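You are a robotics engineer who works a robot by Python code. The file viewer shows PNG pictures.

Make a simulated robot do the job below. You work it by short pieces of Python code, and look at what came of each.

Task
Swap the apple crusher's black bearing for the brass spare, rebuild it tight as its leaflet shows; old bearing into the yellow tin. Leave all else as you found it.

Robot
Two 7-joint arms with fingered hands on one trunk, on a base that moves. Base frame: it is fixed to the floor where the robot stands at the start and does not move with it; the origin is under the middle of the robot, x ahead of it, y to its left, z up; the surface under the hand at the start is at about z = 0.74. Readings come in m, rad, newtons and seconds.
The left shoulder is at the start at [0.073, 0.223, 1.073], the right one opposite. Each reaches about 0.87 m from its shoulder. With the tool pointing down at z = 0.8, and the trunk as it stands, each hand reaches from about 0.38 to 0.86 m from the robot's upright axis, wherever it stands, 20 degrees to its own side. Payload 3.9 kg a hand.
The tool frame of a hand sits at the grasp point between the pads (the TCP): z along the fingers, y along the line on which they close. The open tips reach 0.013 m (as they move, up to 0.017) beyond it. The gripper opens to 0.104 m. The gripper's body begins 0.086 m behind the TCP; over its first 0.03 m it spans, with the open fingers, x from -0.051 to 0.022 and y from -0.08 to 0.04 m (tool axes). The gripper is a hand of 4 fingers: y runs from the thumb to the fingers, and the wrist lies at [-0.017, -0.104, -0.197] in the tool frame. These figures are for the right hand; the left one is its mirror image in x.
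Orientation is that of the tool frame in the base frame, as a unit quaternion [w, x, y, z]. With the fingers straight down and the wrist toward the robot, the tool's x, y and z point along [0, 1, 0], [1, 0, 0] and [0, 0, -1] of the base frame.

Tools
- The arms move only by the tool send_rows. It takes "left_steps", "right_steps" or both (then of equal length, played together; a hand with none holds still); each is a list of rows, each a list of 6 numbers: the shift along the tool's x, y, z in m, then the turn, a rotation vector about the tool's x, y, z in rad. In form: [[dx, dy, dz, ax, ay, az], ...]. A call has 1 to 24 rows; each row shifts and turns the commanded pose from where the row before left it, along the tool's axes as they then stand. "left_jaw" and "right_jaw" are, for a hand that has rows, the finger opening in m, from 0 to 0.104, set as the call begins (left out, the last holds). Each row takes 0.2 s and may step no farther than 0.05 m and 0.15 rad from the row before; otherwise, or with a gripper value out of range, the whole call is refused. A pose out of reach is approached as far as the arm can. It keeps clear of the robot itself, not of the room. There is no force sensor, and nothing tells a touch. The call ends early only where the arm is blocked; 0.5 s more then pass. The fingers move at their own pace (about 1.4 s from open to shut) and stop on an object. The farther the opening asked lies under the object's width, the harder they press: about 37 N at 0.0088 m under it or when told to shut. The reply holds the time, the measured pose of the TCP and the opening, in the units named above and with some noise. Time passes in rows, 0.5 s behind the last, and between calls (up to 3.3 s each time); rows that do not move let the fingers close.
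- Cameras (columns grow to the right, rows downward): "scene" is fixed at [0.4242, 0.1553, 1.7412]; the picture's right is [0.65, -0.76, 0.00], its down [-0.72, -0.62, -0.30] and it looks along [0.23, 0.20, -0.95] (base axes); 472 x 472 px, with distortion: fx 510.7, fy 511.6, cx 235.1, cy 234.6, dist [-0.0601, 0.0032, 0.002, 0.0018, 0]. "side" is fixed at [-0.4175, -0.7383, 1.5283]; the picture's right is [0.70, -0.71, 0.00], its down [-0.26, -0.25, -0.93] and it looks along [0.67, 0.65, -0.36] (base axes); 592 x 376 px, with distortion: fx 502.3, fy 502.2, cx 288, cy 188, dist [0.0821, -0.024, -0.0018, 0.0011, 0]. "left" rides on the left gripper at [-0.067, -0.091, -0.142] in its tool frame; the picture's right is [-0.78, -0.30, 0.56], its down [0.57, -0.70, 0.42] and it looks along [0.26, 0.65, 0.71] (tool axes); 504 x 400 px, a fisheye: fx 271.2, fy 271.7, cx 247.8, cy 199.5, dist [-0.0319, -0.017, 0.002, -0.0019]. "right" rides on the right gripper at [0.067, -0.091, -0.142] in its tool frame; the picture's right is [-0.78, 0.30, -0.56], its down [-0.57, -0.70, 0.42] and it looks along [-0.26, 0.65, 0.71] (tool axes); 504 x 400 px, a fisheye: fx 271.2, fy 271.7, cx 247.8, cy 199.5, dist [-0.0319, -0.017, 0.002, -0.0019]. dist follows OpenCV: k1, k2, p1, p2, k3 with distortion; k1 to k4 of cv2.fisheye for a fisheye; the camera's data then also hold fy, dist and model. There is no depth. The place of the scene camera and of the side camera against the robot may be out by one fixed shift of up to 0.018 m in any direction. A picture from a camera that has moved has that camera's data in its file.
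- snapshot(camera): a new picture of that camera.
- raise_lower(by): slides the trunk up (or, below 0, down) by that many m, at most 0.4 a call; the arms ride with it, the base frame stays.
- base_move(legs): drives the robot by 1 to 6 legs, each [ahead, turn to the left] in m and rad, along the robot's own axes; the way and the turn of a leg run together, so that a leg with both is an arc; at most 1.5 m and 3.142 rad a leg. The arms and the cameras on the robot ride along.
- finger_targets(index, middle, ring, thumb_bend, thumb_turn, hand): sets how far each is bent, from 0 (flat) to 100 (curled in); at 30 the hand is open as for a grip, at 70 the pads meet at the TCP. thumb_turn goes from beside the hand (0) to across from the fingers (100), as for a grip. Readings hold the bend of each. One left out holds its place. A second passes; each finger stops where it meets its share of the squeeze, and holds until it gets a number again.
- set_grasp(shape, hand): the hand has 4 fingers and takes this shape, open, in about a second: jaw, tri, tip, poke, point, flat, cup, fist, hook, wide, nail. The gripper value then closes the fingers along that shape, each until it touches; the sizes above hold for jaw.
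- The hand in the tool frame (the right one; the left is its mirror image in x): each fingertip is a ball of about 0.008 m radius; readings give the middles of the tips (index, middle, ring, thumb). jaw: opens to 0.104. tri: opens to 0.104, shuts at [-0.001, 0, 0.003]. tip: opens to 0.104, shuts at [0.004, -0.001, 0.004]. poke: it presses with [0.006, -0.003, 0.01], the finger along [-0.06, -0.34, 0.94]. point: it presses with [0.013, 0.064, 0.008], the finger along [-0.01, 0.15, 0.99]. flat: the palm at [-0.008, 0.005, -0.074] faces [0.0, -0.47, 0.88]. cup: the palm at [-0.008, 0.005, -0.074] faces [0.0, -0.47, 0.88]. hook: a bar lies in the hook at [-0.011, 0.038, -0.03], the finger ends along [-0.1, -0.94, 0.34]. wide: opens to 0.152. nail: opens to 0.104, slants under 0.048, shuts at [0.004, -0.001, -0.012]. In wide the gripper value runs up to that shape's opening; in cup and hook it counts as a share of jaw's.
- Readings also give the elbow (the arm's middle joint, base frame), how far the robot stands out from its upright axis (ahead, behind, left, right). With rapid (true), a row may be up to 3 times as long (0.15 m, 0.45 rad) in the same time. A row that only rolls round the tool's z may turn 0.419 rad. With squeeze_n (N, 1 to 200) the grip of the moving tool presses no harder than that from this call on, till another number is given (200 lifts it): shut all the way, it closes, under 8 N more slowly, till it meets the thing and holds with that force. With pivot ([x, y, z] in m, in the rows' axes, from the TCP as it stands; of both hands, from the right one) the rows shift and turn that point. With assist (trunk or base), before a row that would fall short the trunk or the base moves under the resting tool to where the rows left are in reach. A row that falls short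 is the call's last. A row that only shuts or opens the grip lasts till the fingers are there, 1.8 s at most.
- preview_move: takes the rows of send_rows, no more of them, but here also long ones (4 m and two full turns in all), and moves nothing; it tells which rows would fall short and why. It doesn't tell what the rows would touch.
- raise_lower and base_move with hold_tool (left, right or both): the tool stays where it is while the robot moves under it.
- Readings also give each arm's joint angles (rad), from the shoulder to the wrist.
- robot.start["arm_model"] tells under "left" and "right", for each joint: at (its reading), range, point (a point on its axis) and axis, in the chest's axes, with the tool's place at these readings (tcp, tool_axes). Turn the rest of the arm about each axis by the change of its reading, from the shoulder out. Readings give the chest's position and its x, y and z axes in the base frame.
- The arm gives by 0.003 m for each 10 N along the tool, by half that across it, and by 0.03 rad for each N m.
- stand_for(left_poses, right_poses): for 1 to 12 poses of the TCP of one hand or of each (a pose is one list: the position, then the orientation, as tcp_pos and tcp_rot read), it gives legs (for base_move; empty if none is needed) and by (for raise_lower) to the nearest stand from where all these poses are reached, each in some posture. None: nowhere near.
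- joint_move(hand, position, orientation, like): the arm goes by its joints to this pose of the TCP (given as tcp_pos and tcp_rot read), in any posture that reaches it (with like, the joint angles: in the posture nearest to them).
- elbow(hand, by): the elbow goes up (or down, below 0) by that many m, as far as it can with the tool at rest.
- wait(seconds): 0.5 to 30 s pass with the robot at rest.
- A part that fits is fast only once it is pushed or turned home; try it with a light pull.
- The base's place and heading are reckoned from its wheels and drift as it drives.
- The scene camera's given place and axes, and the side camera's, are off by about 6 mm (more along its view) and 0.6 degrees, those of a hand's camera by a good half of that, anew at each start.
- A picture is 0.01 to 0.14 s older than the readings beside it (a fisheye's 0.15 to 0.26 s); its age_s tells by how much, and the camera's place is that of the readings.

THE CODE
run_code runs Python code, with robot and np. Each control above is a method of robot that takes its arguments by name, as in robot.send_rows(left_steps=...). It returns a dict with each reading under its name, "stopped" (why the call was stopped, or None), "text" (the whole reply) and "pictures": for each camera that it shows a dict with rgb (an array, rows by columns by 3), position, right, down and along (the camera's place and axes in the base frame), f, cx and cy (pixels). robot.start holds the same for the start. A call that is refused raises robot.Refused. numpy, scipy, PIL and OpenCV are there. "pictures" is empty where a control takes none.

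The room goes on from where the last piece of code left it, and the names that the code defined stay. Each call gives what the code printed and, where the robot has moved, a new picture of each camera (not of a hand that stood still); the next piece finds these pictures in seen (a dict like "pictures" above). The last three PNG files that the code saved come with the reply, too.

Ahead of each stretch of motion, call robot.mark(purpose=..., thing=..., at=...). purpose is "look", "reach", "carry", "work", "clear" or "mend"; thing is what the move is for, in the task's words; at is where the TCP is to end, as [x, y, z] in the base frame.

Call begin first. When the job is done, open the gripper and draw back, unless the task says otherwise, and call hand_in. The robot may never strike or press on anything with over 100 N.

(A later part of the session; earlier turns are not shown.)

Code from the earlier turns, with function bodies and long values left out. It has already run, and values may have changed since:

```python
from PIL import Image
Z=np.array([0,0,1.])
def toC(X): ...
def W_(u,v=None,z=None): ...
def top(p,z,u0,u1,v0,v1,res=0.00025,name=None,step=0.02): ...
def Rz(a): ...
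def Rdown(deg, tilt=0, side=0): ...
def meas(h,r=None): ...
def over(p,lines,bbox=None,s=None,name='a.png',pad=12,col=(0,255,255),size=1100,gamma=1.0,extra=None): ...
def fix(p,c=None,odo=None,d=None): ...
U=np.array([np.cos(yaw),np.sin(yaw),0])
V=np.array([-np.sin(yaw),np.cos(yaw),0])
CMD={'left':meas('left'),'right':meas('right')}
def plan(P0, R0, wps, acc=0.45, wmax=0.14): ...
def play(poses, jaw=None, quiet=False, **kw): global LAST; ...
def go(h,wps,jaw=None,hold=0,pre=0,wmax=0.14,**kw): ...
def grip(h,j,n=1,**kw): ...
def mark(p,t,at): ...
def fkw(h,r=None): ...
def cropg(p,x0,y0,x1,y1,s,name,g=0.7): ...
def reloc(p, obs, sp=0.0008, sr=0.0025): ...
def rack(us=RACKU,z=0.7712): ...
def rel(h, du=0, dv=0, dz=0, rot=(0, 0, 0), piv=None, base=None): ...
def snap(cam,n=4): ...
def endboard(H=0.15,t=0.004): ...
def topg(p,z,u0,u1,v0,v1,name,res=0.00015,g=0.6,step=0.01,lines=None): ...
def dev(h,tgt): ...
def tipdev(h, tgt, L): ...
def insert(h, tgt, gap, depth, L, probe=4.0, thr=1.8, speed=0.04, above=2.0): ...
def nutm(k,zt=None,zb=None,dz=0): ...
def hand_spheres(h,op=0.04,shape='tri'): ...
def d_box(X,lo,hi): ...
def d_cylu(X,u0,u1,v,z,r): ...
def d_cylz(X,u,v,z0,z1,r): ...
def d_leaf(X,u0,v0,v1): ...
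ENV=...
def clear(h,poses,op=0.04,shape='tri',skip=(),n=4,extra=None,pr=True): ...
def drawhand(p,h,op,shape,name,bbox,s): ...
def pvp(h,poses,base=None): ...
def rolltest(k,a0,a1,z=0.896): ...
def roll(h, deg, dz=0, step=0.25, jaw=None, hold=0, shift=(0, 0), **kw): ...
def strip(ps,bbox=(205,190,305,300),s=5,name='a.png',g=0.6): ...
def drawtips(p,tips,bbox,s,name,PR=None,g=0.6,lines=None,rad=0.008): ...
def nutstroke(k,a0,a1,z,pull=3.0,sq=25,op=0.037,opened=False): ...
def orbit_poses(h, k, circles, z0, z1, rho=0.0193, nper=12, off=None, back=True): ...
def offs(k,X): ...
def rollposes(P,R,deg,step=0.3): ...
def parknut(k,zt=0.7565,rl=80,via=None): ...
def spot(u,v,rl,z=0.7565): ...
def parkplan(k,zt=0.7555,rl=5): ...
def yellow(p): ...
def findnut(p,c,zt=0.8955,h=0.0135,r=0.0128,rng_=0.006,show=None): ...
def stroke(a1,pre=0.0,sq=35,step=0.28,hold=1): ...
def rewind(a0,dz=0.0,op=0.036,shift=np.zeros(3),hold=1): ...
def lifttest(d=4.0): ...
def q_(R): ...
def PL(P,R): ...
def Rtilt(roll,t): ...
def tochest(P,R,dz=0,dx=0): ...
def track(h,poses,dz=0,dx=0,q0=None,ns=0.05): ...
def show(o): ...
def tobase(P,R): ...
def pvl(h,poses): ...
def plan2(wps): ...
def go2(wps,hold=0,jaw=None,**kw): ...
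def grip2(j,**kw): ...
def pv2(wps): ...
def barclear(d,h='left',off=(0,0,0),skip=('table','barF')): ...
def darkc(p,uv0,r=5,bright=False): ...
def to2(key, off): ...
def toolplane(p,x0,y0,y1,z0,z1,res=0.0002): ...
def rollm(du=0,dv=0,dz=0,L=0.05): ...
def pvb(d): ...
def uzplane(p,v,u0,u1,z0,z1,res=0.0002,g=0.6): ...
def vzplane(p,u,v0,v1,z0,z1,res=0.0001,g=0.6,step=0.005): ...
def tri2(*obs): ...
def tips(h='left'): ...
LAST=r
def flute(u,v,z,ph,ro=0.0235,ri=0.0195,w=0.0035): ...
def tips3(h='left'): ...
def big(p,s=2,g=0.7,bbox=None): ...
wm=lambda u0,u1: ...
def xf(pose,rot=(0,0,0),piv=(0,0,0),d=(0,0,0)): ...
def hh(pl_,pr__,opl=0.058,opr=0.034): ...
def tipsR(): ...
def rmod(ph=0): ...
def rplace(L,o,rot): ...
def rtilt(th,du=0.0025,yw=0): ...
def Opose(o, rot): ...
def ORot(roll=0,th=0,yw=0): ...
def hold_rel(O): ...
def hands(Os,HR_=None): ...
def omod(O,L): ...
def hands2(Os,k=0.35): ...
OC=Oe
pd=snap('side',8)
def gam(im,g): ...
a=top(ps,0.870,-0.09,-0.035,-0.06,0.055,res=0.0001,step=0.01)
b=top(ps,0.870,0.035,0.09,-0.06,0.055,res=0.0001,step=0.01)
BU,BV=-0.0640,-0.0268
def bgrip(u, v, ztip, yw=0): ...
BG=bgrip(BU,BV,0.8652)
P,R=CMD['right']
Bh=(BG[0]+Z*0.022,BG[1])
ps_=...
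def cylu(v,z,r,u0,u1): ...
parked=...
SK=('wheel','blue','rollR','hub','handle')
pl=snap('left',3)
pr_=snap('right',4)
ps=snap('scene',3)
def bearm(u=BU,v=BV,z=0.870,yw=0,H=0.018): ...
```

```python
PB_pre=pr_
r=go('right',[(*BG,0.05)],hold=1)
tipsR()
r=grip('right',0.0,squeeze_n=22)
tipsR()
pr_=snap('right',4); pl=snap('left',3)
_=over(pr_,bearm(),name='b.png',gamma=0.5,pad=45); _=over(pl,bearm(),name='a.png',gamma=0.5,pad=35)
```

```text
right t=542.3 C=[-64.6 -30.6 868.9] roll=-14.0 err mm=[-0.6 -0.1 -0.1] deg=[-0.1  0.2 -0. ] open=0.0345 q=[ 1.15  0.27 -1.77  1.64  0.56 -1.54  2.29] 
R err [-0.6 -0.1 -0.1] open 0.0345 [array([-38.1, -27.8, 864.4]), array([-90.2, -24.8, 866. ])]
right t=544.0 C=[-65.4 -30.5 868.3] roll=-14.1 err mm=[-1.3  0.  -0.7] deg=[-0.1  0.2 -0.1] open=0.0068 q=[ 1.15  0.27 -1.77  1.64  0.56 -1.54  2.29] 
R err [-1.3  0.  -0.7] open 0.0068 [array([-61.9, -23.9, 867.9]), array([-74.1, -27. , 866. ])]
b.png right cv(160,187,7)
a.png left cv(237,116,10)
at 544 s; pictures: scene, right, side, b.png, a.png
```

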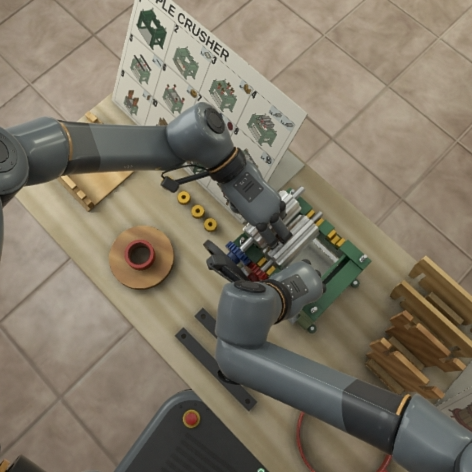

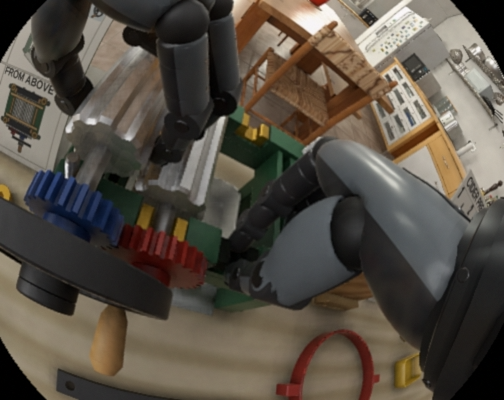

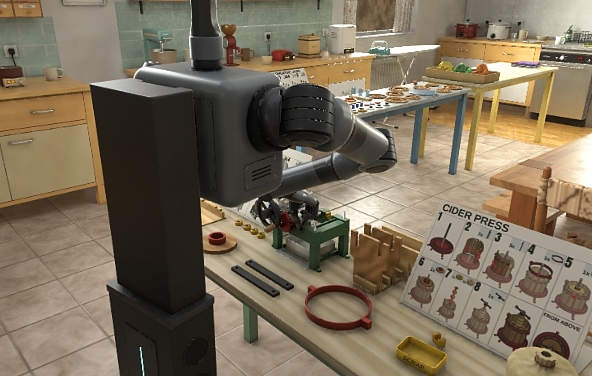

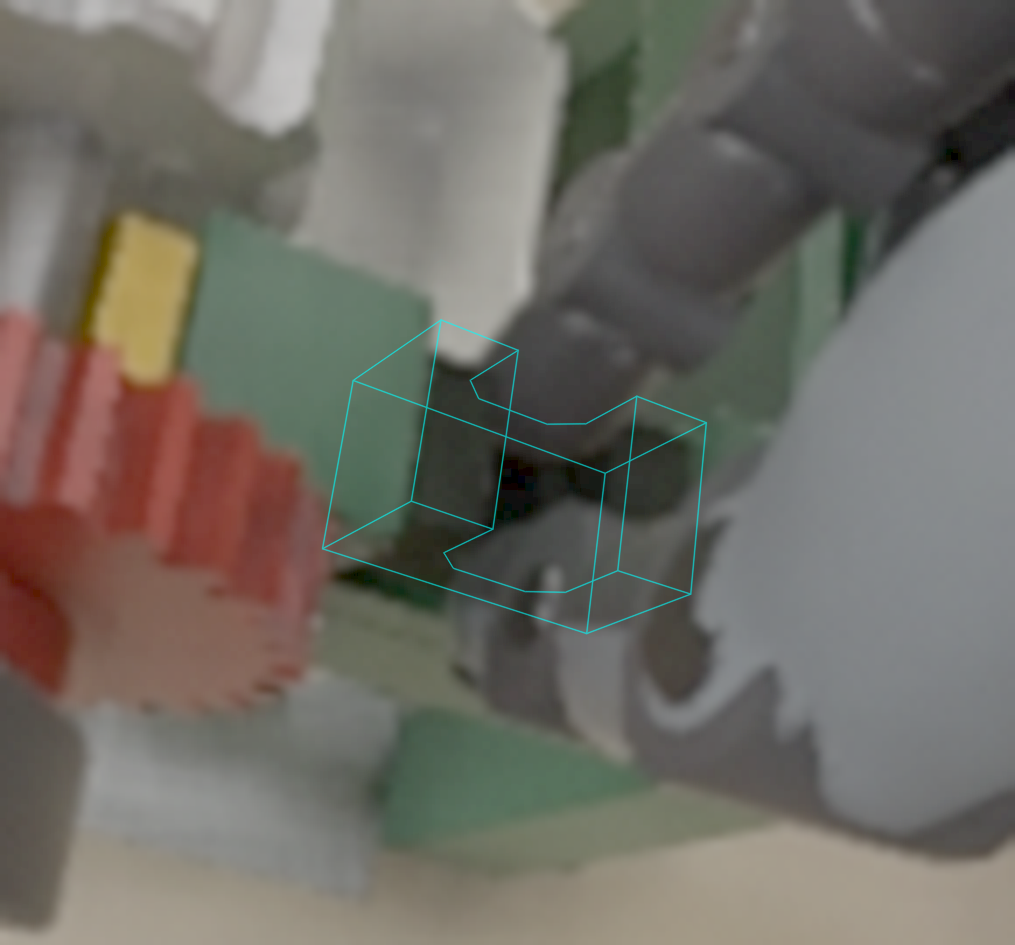

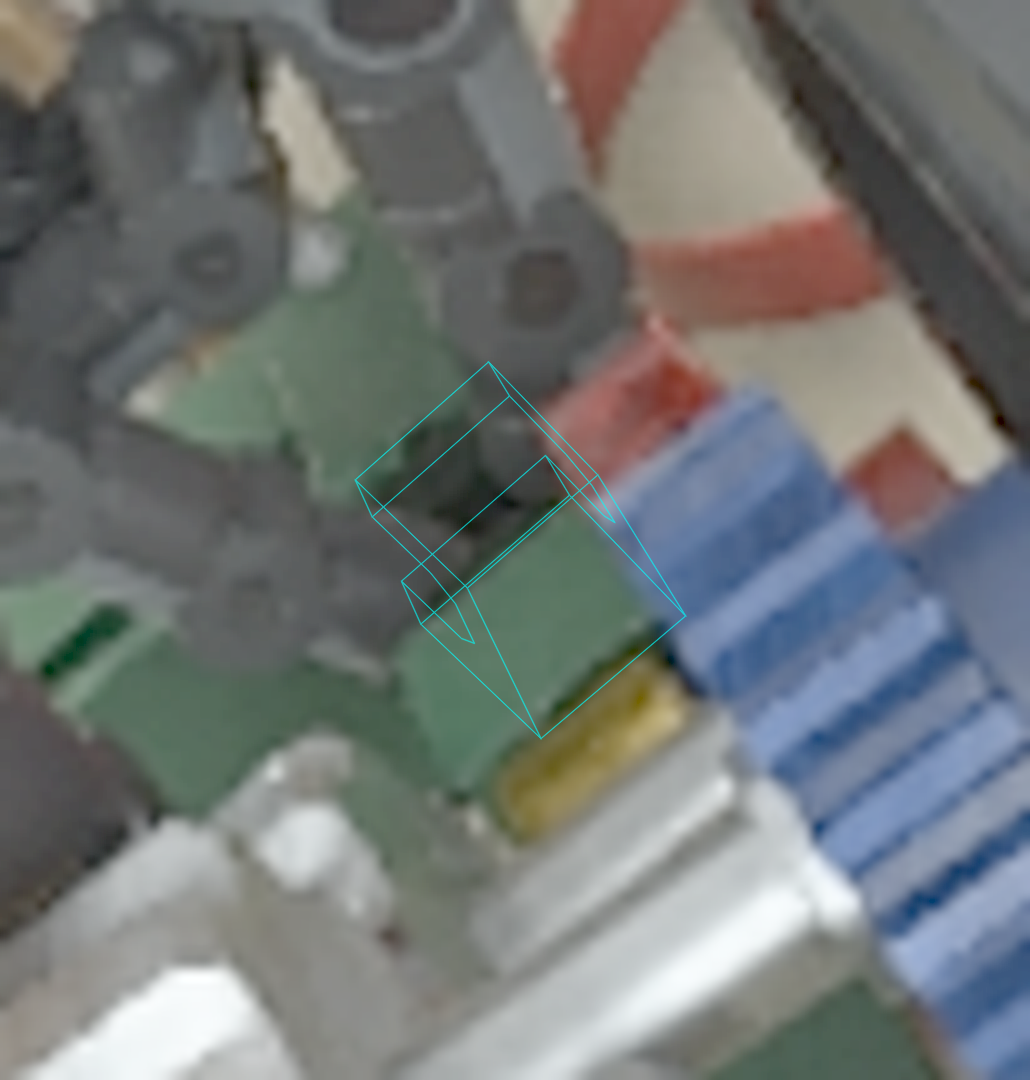

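```python
TIN=np.array([-0.165,-0.54])
mark('carry','black bearing',W_(*TIN,0.775))
P,R=CMD['right']
r=go('right',[(P+Z*0.014,None,0.025,0.004),(P+Z*0.040,None,0.06,0.004)],hold=1)
tipsR()
pr_=snap('right',4); pl=snap('left',3); pd=snap('side',4); ps=snap('scene',4)
Mb=bearm(BU-0.0035,BV,0.910)
_=over(pr_,Mb,name='b.png',gamma=0.5,pad=55,extra=bearm()); _=over(pl,Mb,name='a.png',gamma=0.5,pad=45,extra=bearm()); _=over(pd,Mb,name='c.png',gamma=0.5,pad=25,extra=bearm())
```

```text
right t=545.9 C=[-62.9 -31.2 909. ] roll=-14.1 err mm=[ 1.2 -0.7  0. ] deg=[ 0.   0.2 -0.1] open=0.0001 q=[ 1.2   0.32 -1.71  1.74  0.6  -1.6   2.27] 
R err [ 1.2 -0.7  0. ] open 0.0001 [array([-68.9, -22.9, 910.2]), array([-59.1, -36.7, 911. ])]
b.png right cv(147,185,6)
a.png left cv(202,76,8)
c.png side cv(269,185,18)
at 546 s; pictures: scene, right, side, b.png, a.png, c.png
```

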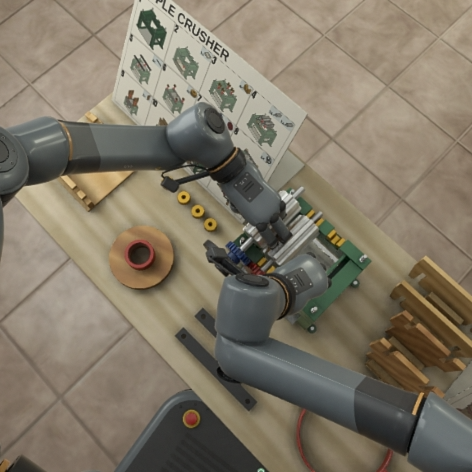

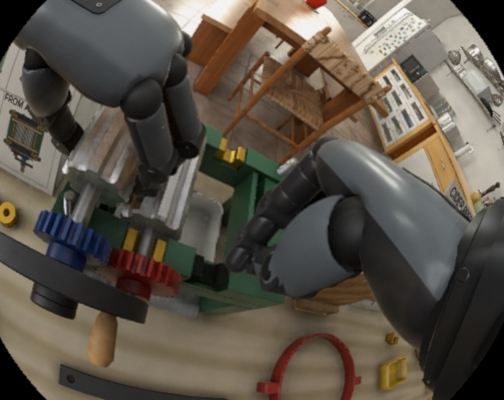

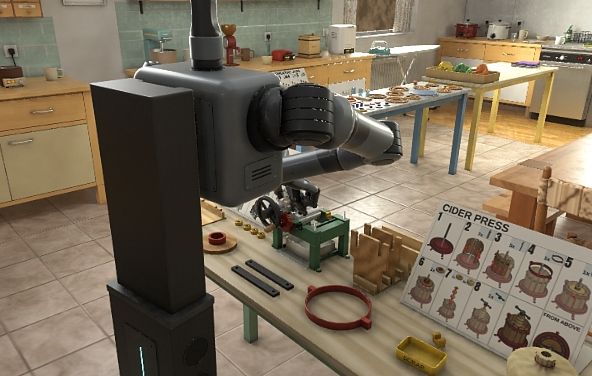

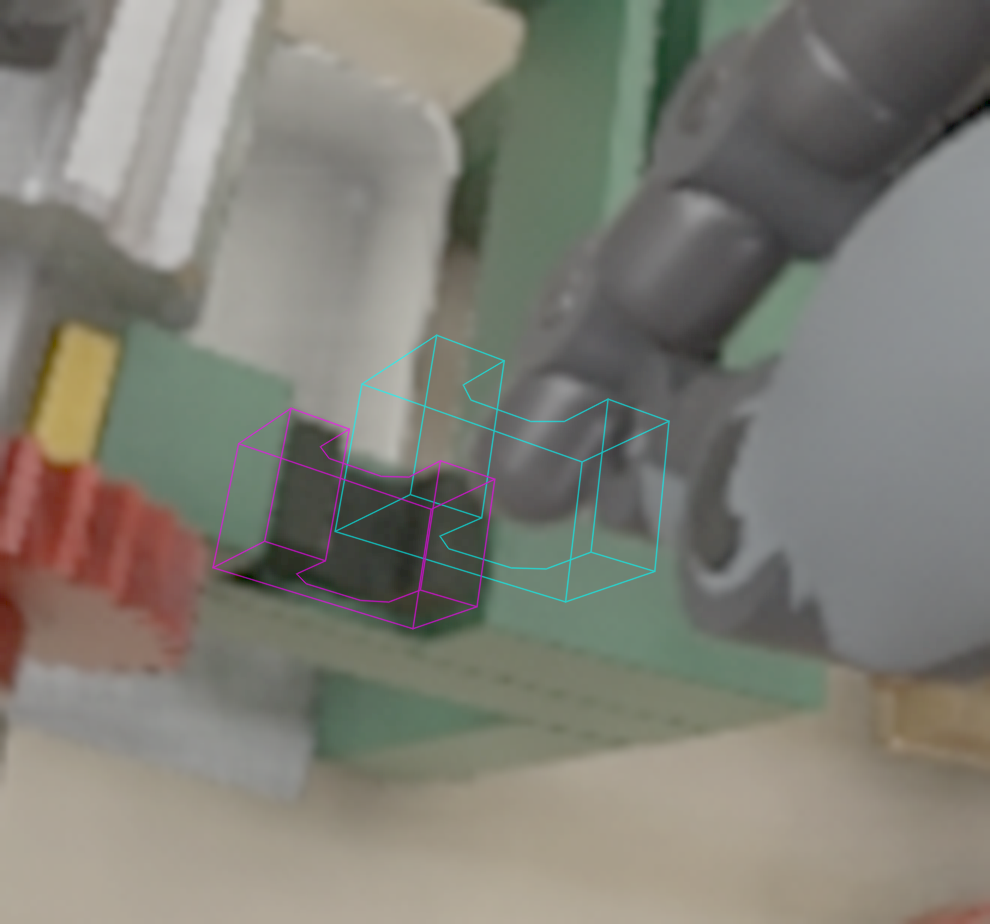

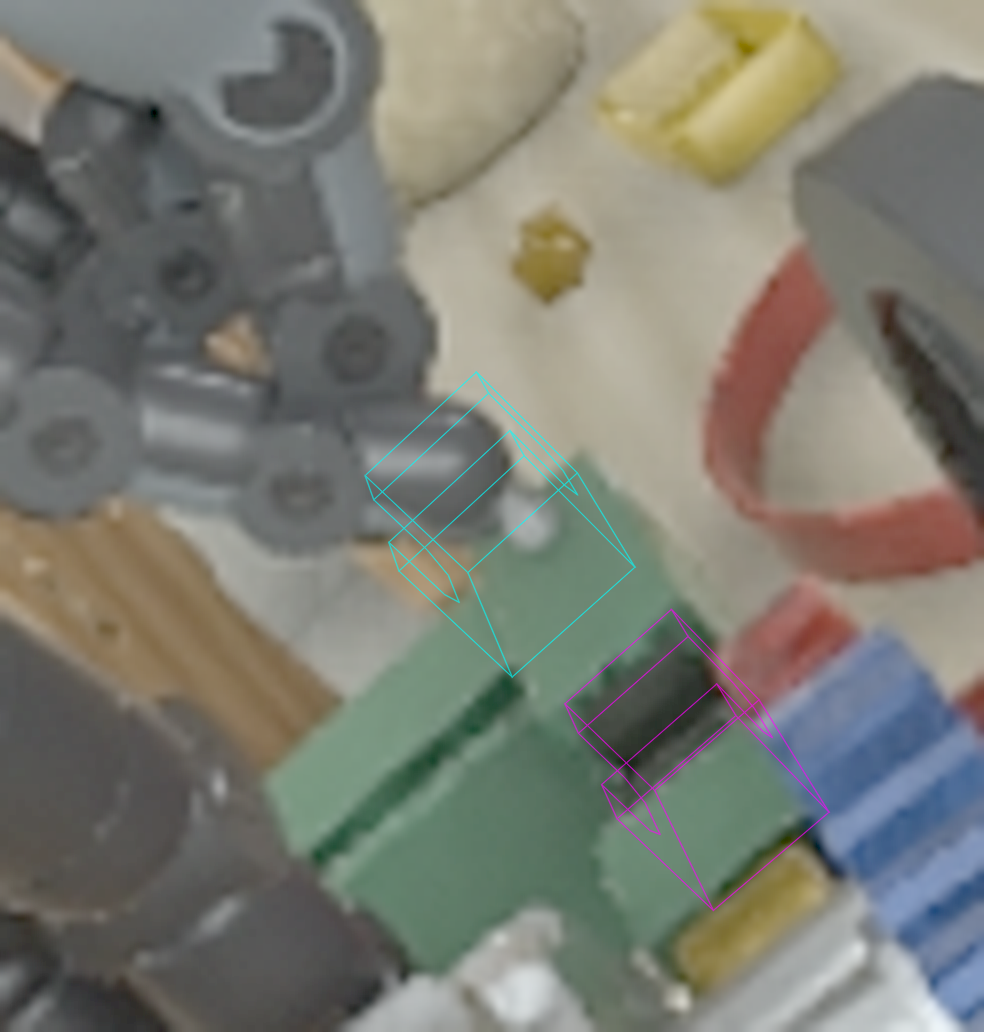

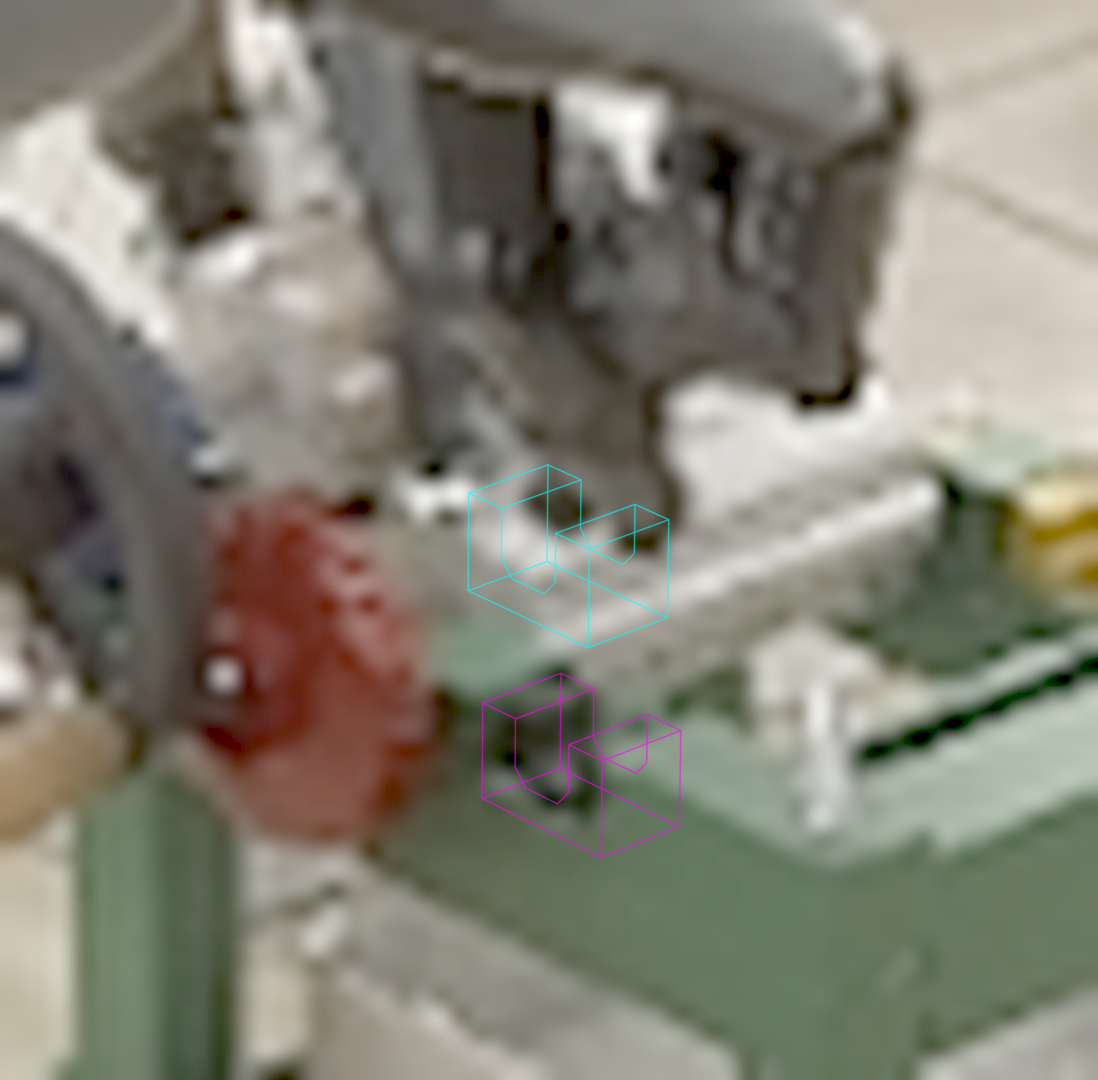

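```python
pr_=snap('right',10)
a=vzplane(pr_,0.0548,-0.050,-0.004,0.842,0.880,res=0.00007,g=0.6); b=vzplane(PB_pre,0.0548,-0.050,-0.004,0.842,0.880,res=0.00007,g=0.6)
Image.fromarray(np.hstack([a,b])).save('a.png')
Image.fromarray(np.hstack([big(pr_,12,0.55,(205,125,265,185)),big(pr_,12,0.35,(175,240,235,300))])).save('b.png')
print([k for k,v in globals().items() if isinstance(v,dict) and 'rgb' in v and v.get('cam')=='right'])
```

```text
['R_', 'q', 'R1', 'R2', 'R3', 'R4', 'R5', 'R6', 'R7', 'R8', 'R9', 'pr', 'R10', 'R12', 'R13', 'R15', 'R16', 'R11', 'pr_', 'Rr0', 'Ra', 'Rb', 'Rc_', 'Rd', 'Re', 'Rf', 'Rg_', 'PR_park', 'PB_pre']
at 546 s; pictures: a.png, b.png
```

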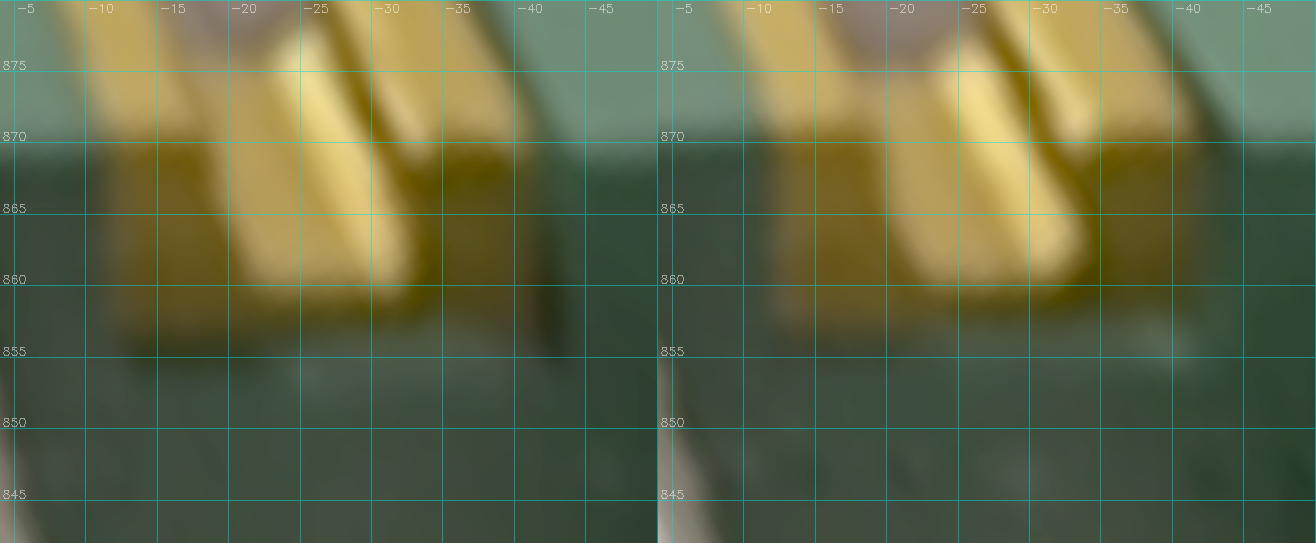

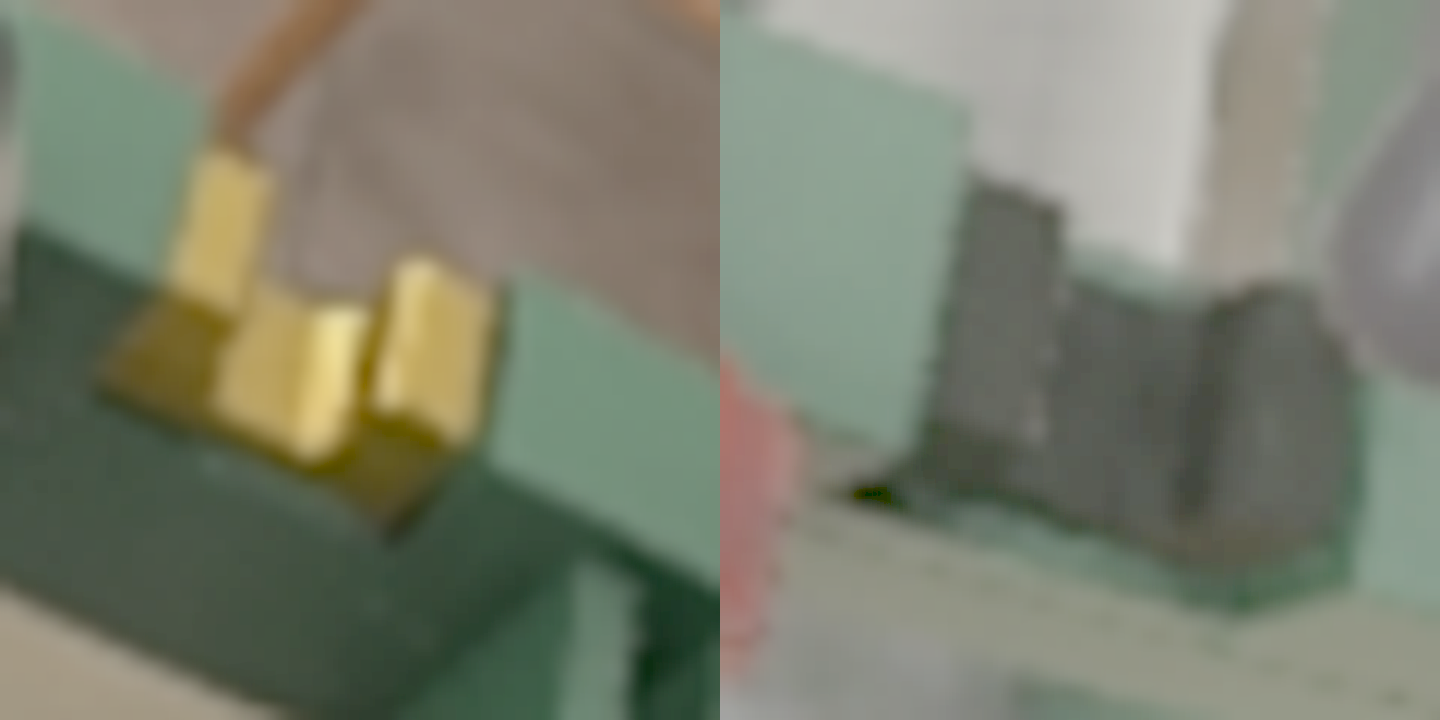

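```python
def pgrip(u,v,ztip,yw=0,side=1,off=0.0088):
    R=Rdown(yw-12); mid=np.array([0.0037,-0.0010,0.0036]); a=np.radians(yw)
    return W_(u-side*off*np.sin(a),v+side*off*np.cos(a),ztip)-R@mid,R
BG=pgrip(-0.0645,BV,0.8650); print(toC(BG[0]))
clear('right',[BG],0.030,skip=SK+('frame',),extra=parked,n=4); print(hh(CMD['left'],BG,0.034,0.03)[0])
mark('mend','black bearing',BG[0])
r=go('right',[(BG[0]+Z*0.022,BG[1],0.035,0.006),(*BG,0.04)],jaw=0.030,hold=1)
tipsR()
pr_=snap('right',4)
_=over(pr_,bearm(-0.0648),name='b.png',gamma=0.5,pad=45)
```

```text
[-0.0643 -0.0218  0.8686]
clear: red 3mm(row 0, z3) | rollL 10mm(row 0, z4) | pwheel 23mm(row 0, z-52) | pblue 53mm(row 0, z-42)
39.9
right t=547.5 C=[-64.  -21.9 868.9] roll=-12.1 err mm=[ 0.3 -0.1  0.3] deg=[-0.2  0.1 -0.1] open=0.0306 q=[ 1.16  0.25 -1.78  1.62  0.56 -1.52  2.27] 
R err [ 0.3 -0.1  0.3] open 0.0306 [array([-41. , -17.7, 864.9]), array([-87.4, -16.4, 866.6])]
b.png right cv(170,194,7)
at 548 s; pictures: scene, right, side, b.png
```

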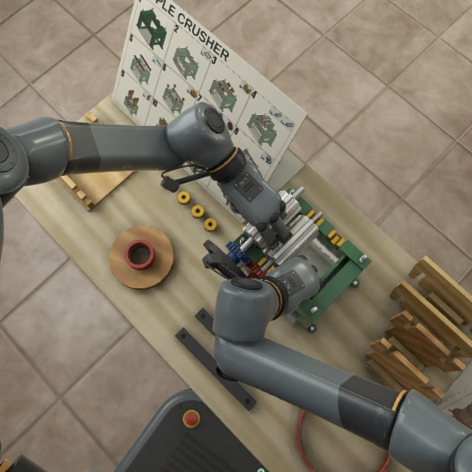

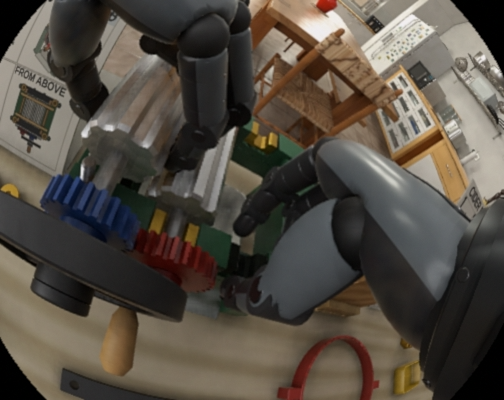

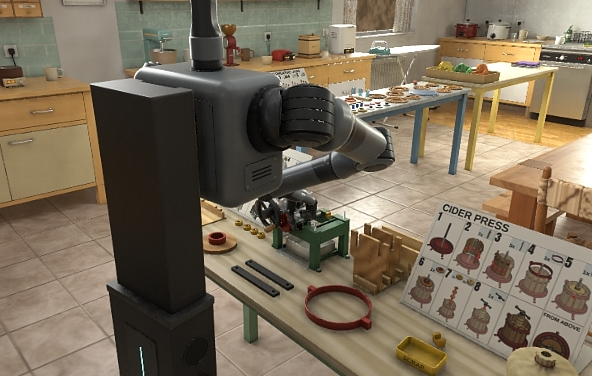

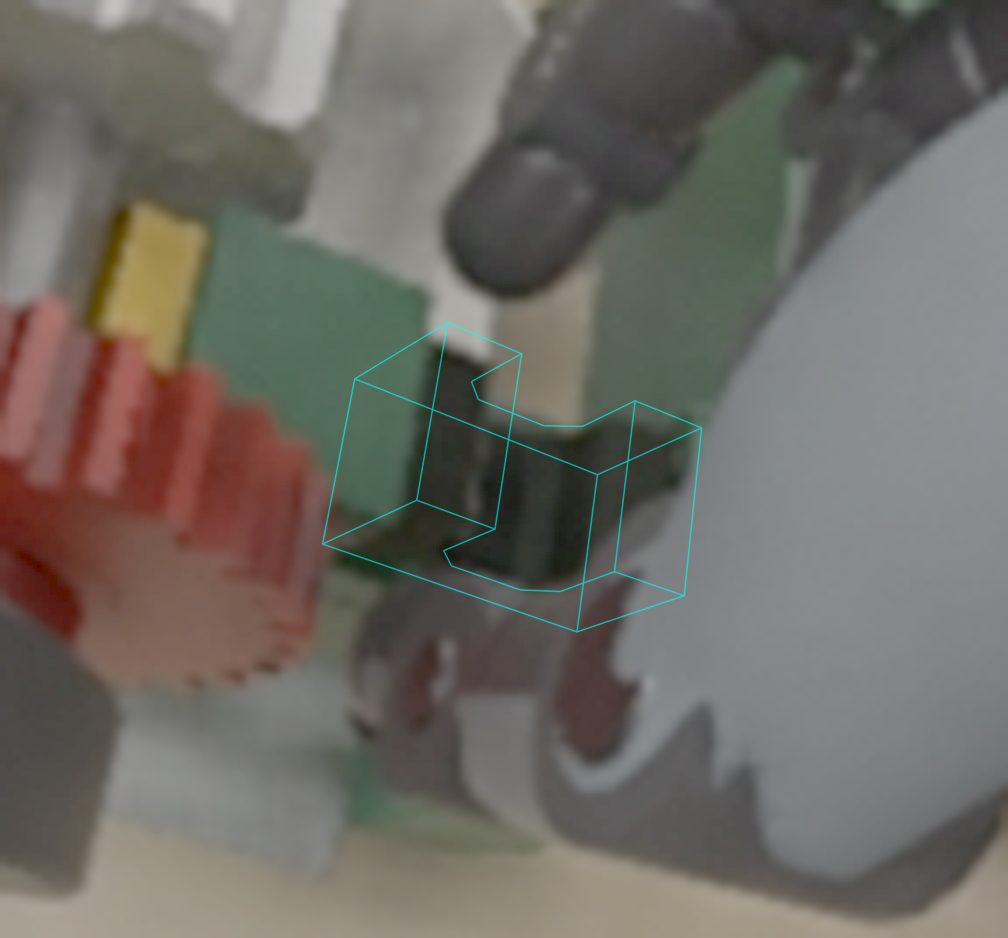

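```python
pr_=snap('right',8); PB_g=pr_
def platem(s):
    L=[]
    for v0,v1 in ((-0.098,-0.0428),(-0.0108,0.0108),(0.0428,0.098)):
        L.append(np.array([[s*0.0523,v0,0.870],[s*0.0753,v0,0.870],[s*0.0753,v1,0.870],[s*0.0523,v1,0.870],[s*0.0523,v0,0.870]]))
    return L
P,R=meas('right'); T=[toC(P+R@np.array(LAST['right_fingertips'][i])) for i in (0,3)]
def ballc(p,c,r=0.008):
    q=fix(p); d=W_(c)-q['position']; d/=np.linalg.norm(d); a=np.cross(d,Z); a/=np.linalg.norm(a); b=np.cross(d,a); t=np.linspace(0,2*np.pi,33)
    return [toC(W_(c)+r*(np.cos(t)[:,None]*a+np.sin(t)[:,None]*b))]
Mx=platem(1)+platem(-1)+bearm(-0.0648)[0:]+bearm(0.0635)+bearm(-0.0635,0.0268)
_=over(pr_,Mx,bbox=(130,110,310,320),s=5.5,name='b.png',gamma=0.55,extra=ballc(pr_,T[0])+ballc(pr_,T[1]))
Image.fromarray(big(pr_,5.5,0.55,(130,110,310,320))).save('a.png')
```

```text
b.png right cv(130,110,5.5)
at 548 s; pictures: b.png, a.png
```

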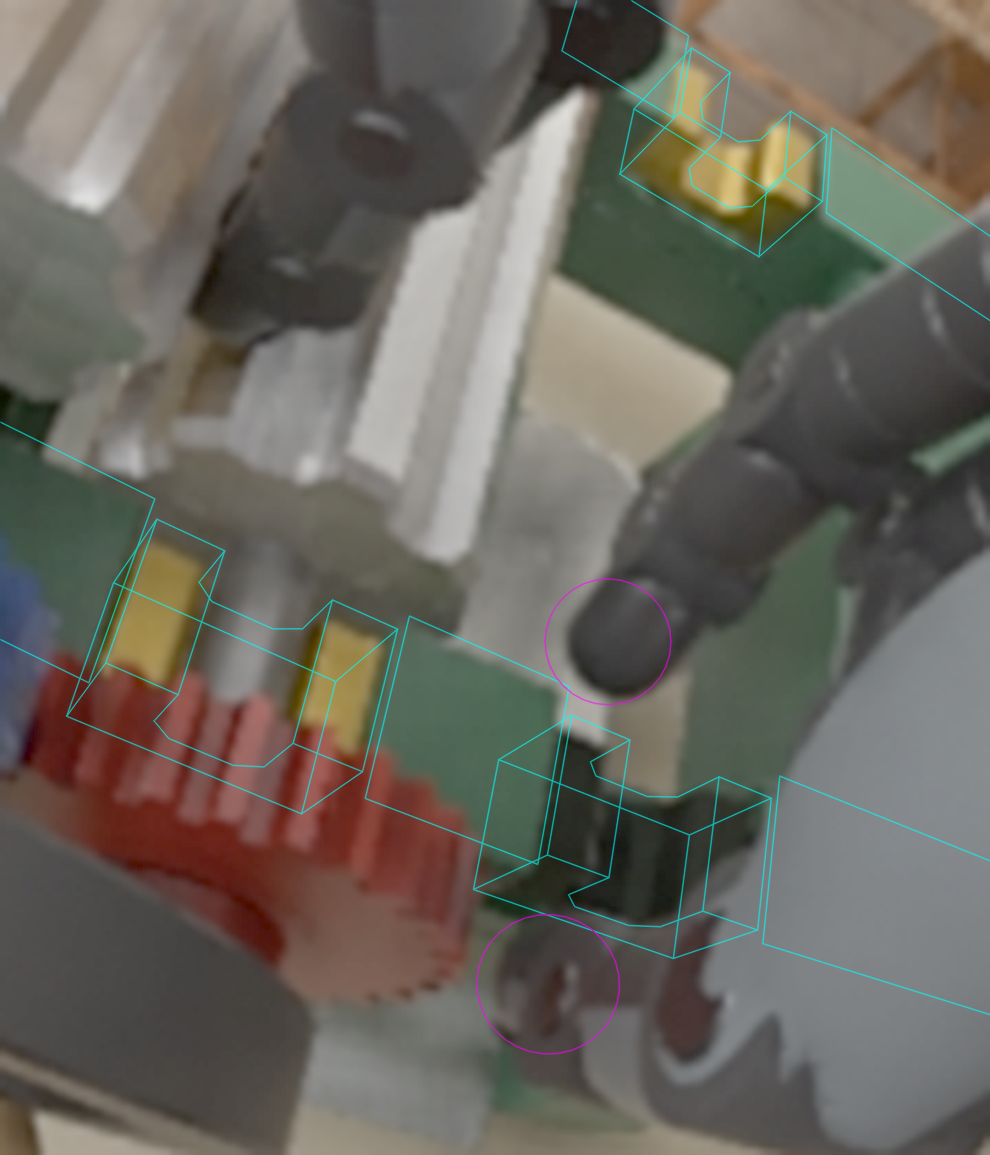

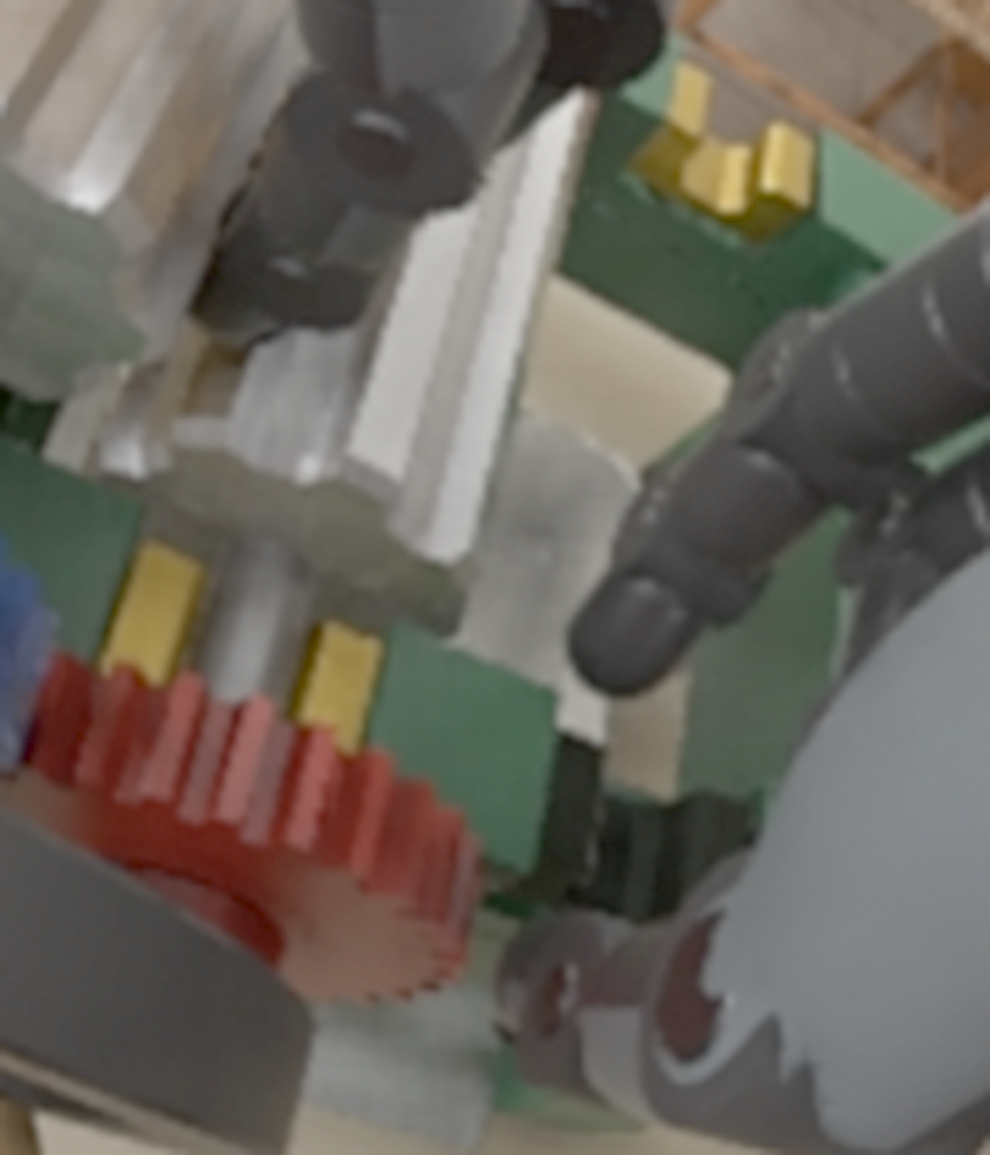

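```python
pl=snap('left',10)
_=over(pl,platem(-1)+bearm(-0.0648)+bearm(-0.0635,0.0268),bbox=(235,125,335,215),s=11,name='b.png',gamma=0.55,extra=ballc(pl,T[0],0.0065)+ballc(pl,T[1],0.0065))
Image.fromarray(big(pl,11,0.55,(235,125,335,215))).save('a.png')
pd=snap('side',10)
_=over(pd,platem(-1)+bearm(-0.0648),bbox=(280,205,325,245),s=24,name='c.png',gamma=0.55,extra=ballc(pd,T[0],0.0065)+ballc(pd,T[1],0.0065))
```

```text
b.png left cv(235,125,11)
c.png side cv(280,205,24)
at 548 s; pictures: b.png, a.png, c.png
```

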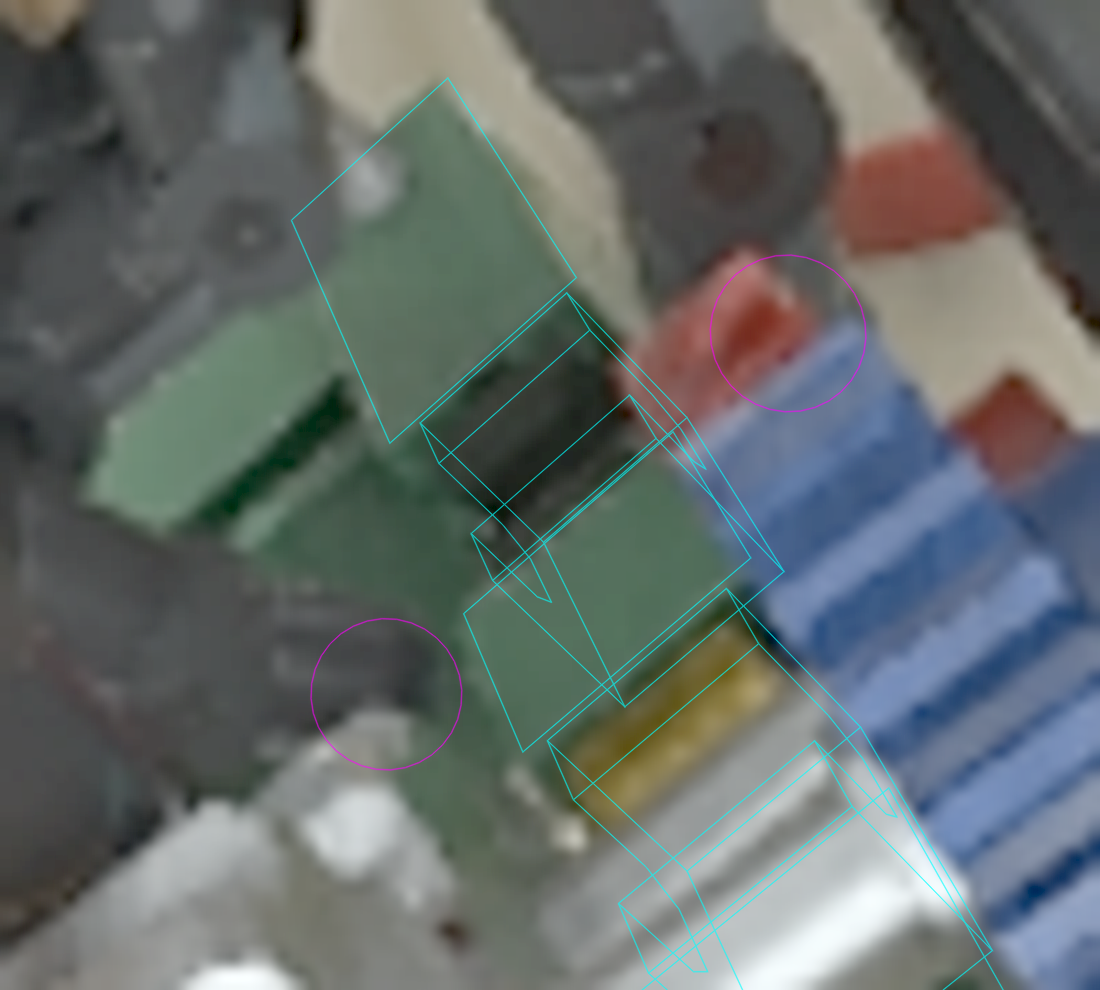

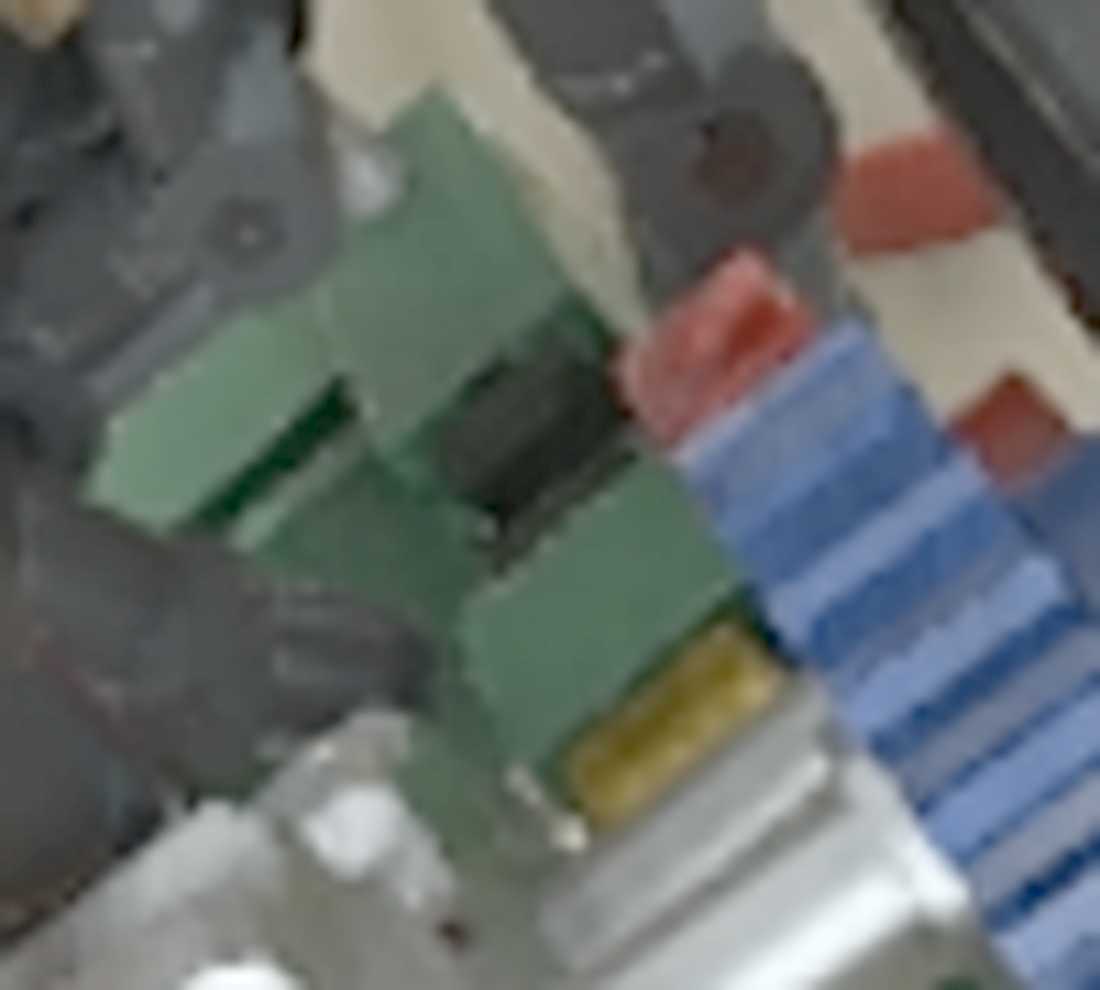

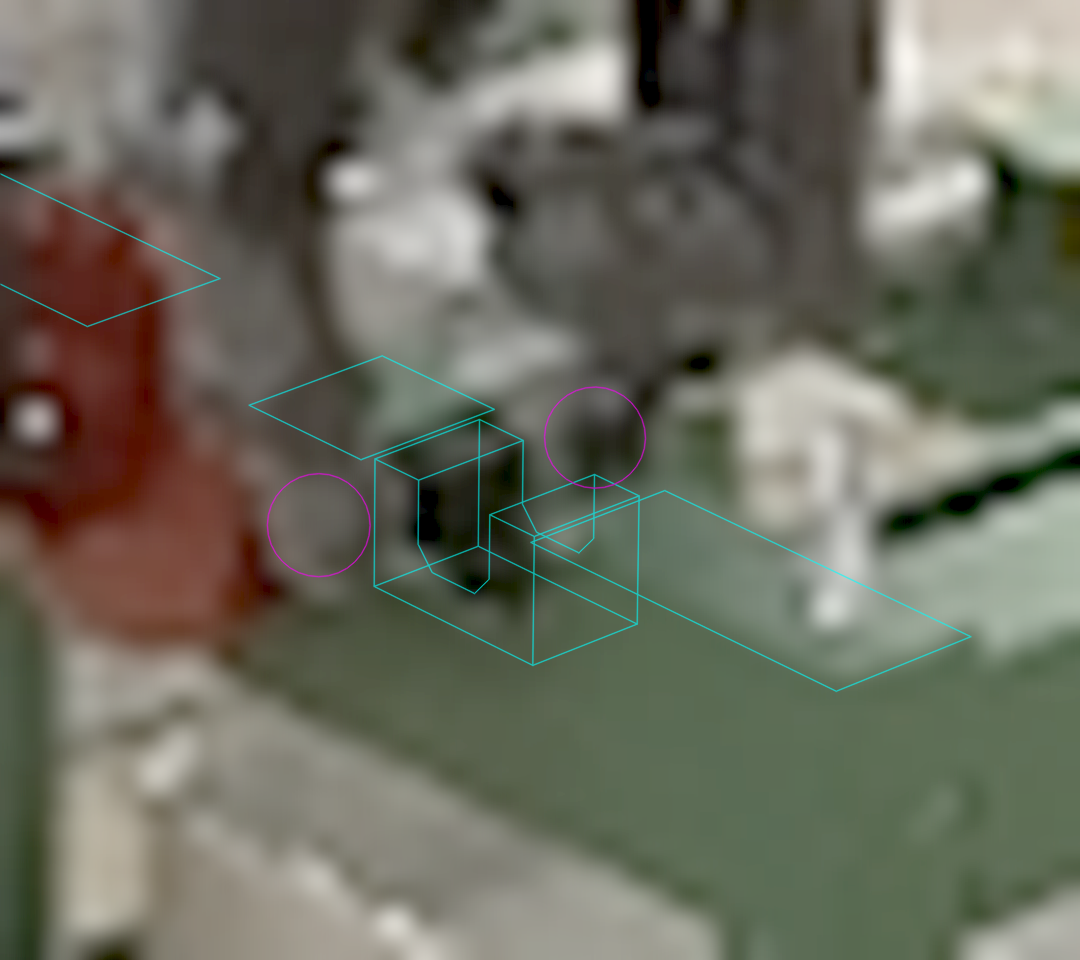

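```python
BT=0.8676
BG=(BG[0]-Z*0.004+V*0.0015-U*0.0005,BG[1])
r=go('right',[(*BG,0.02)],hold=1)
tipsR()
r=grip('right',0.0,squeeze_n=18)
tipsR()
pr_=snap('right',5); pl=snap('left',5)
Image.fromarray(big(pr_,7,0.5,(180,200,300,320))).save('b.png'); Image.fromarray(big(pl,10,0.55,(235,125,335,215))).save('a.png')
```

```text
right t=548.4 C=[-65.3 -20.4 864.8] roll=-12.1 err mm=[-0.5 -0.1  0.2] deg=[-0.2  0.2 -0.1] open=0.0306 q=[ 1.16  0.24 -1.78  1.6   0.56 -1.51  2.27] 
R err [-0.5 -0.1  0.2] open 0.0306 [array([-42.3, -16.2, 860.8]), array([-88.8, -14.9, 862.6])]
right t=550.3 C=[-64.6 -21.  864.5] roll=-12.4 err mm=[ 0.2 -0.6 -0.1] deg=[-0.2  0.  -0.4] open=0.0107 q=[ 1.16  0.24 -1.78  1.6   0.56 -1.51  2.27] 
R err [ 0.2 -0.6 -0.1] open 0.0107 [array([-51.1, -15.9, 860.4]), array([-76.9, -19.3, 862.4])]
at 550 s; pictures: scene, right, side, b.png, a.png
```

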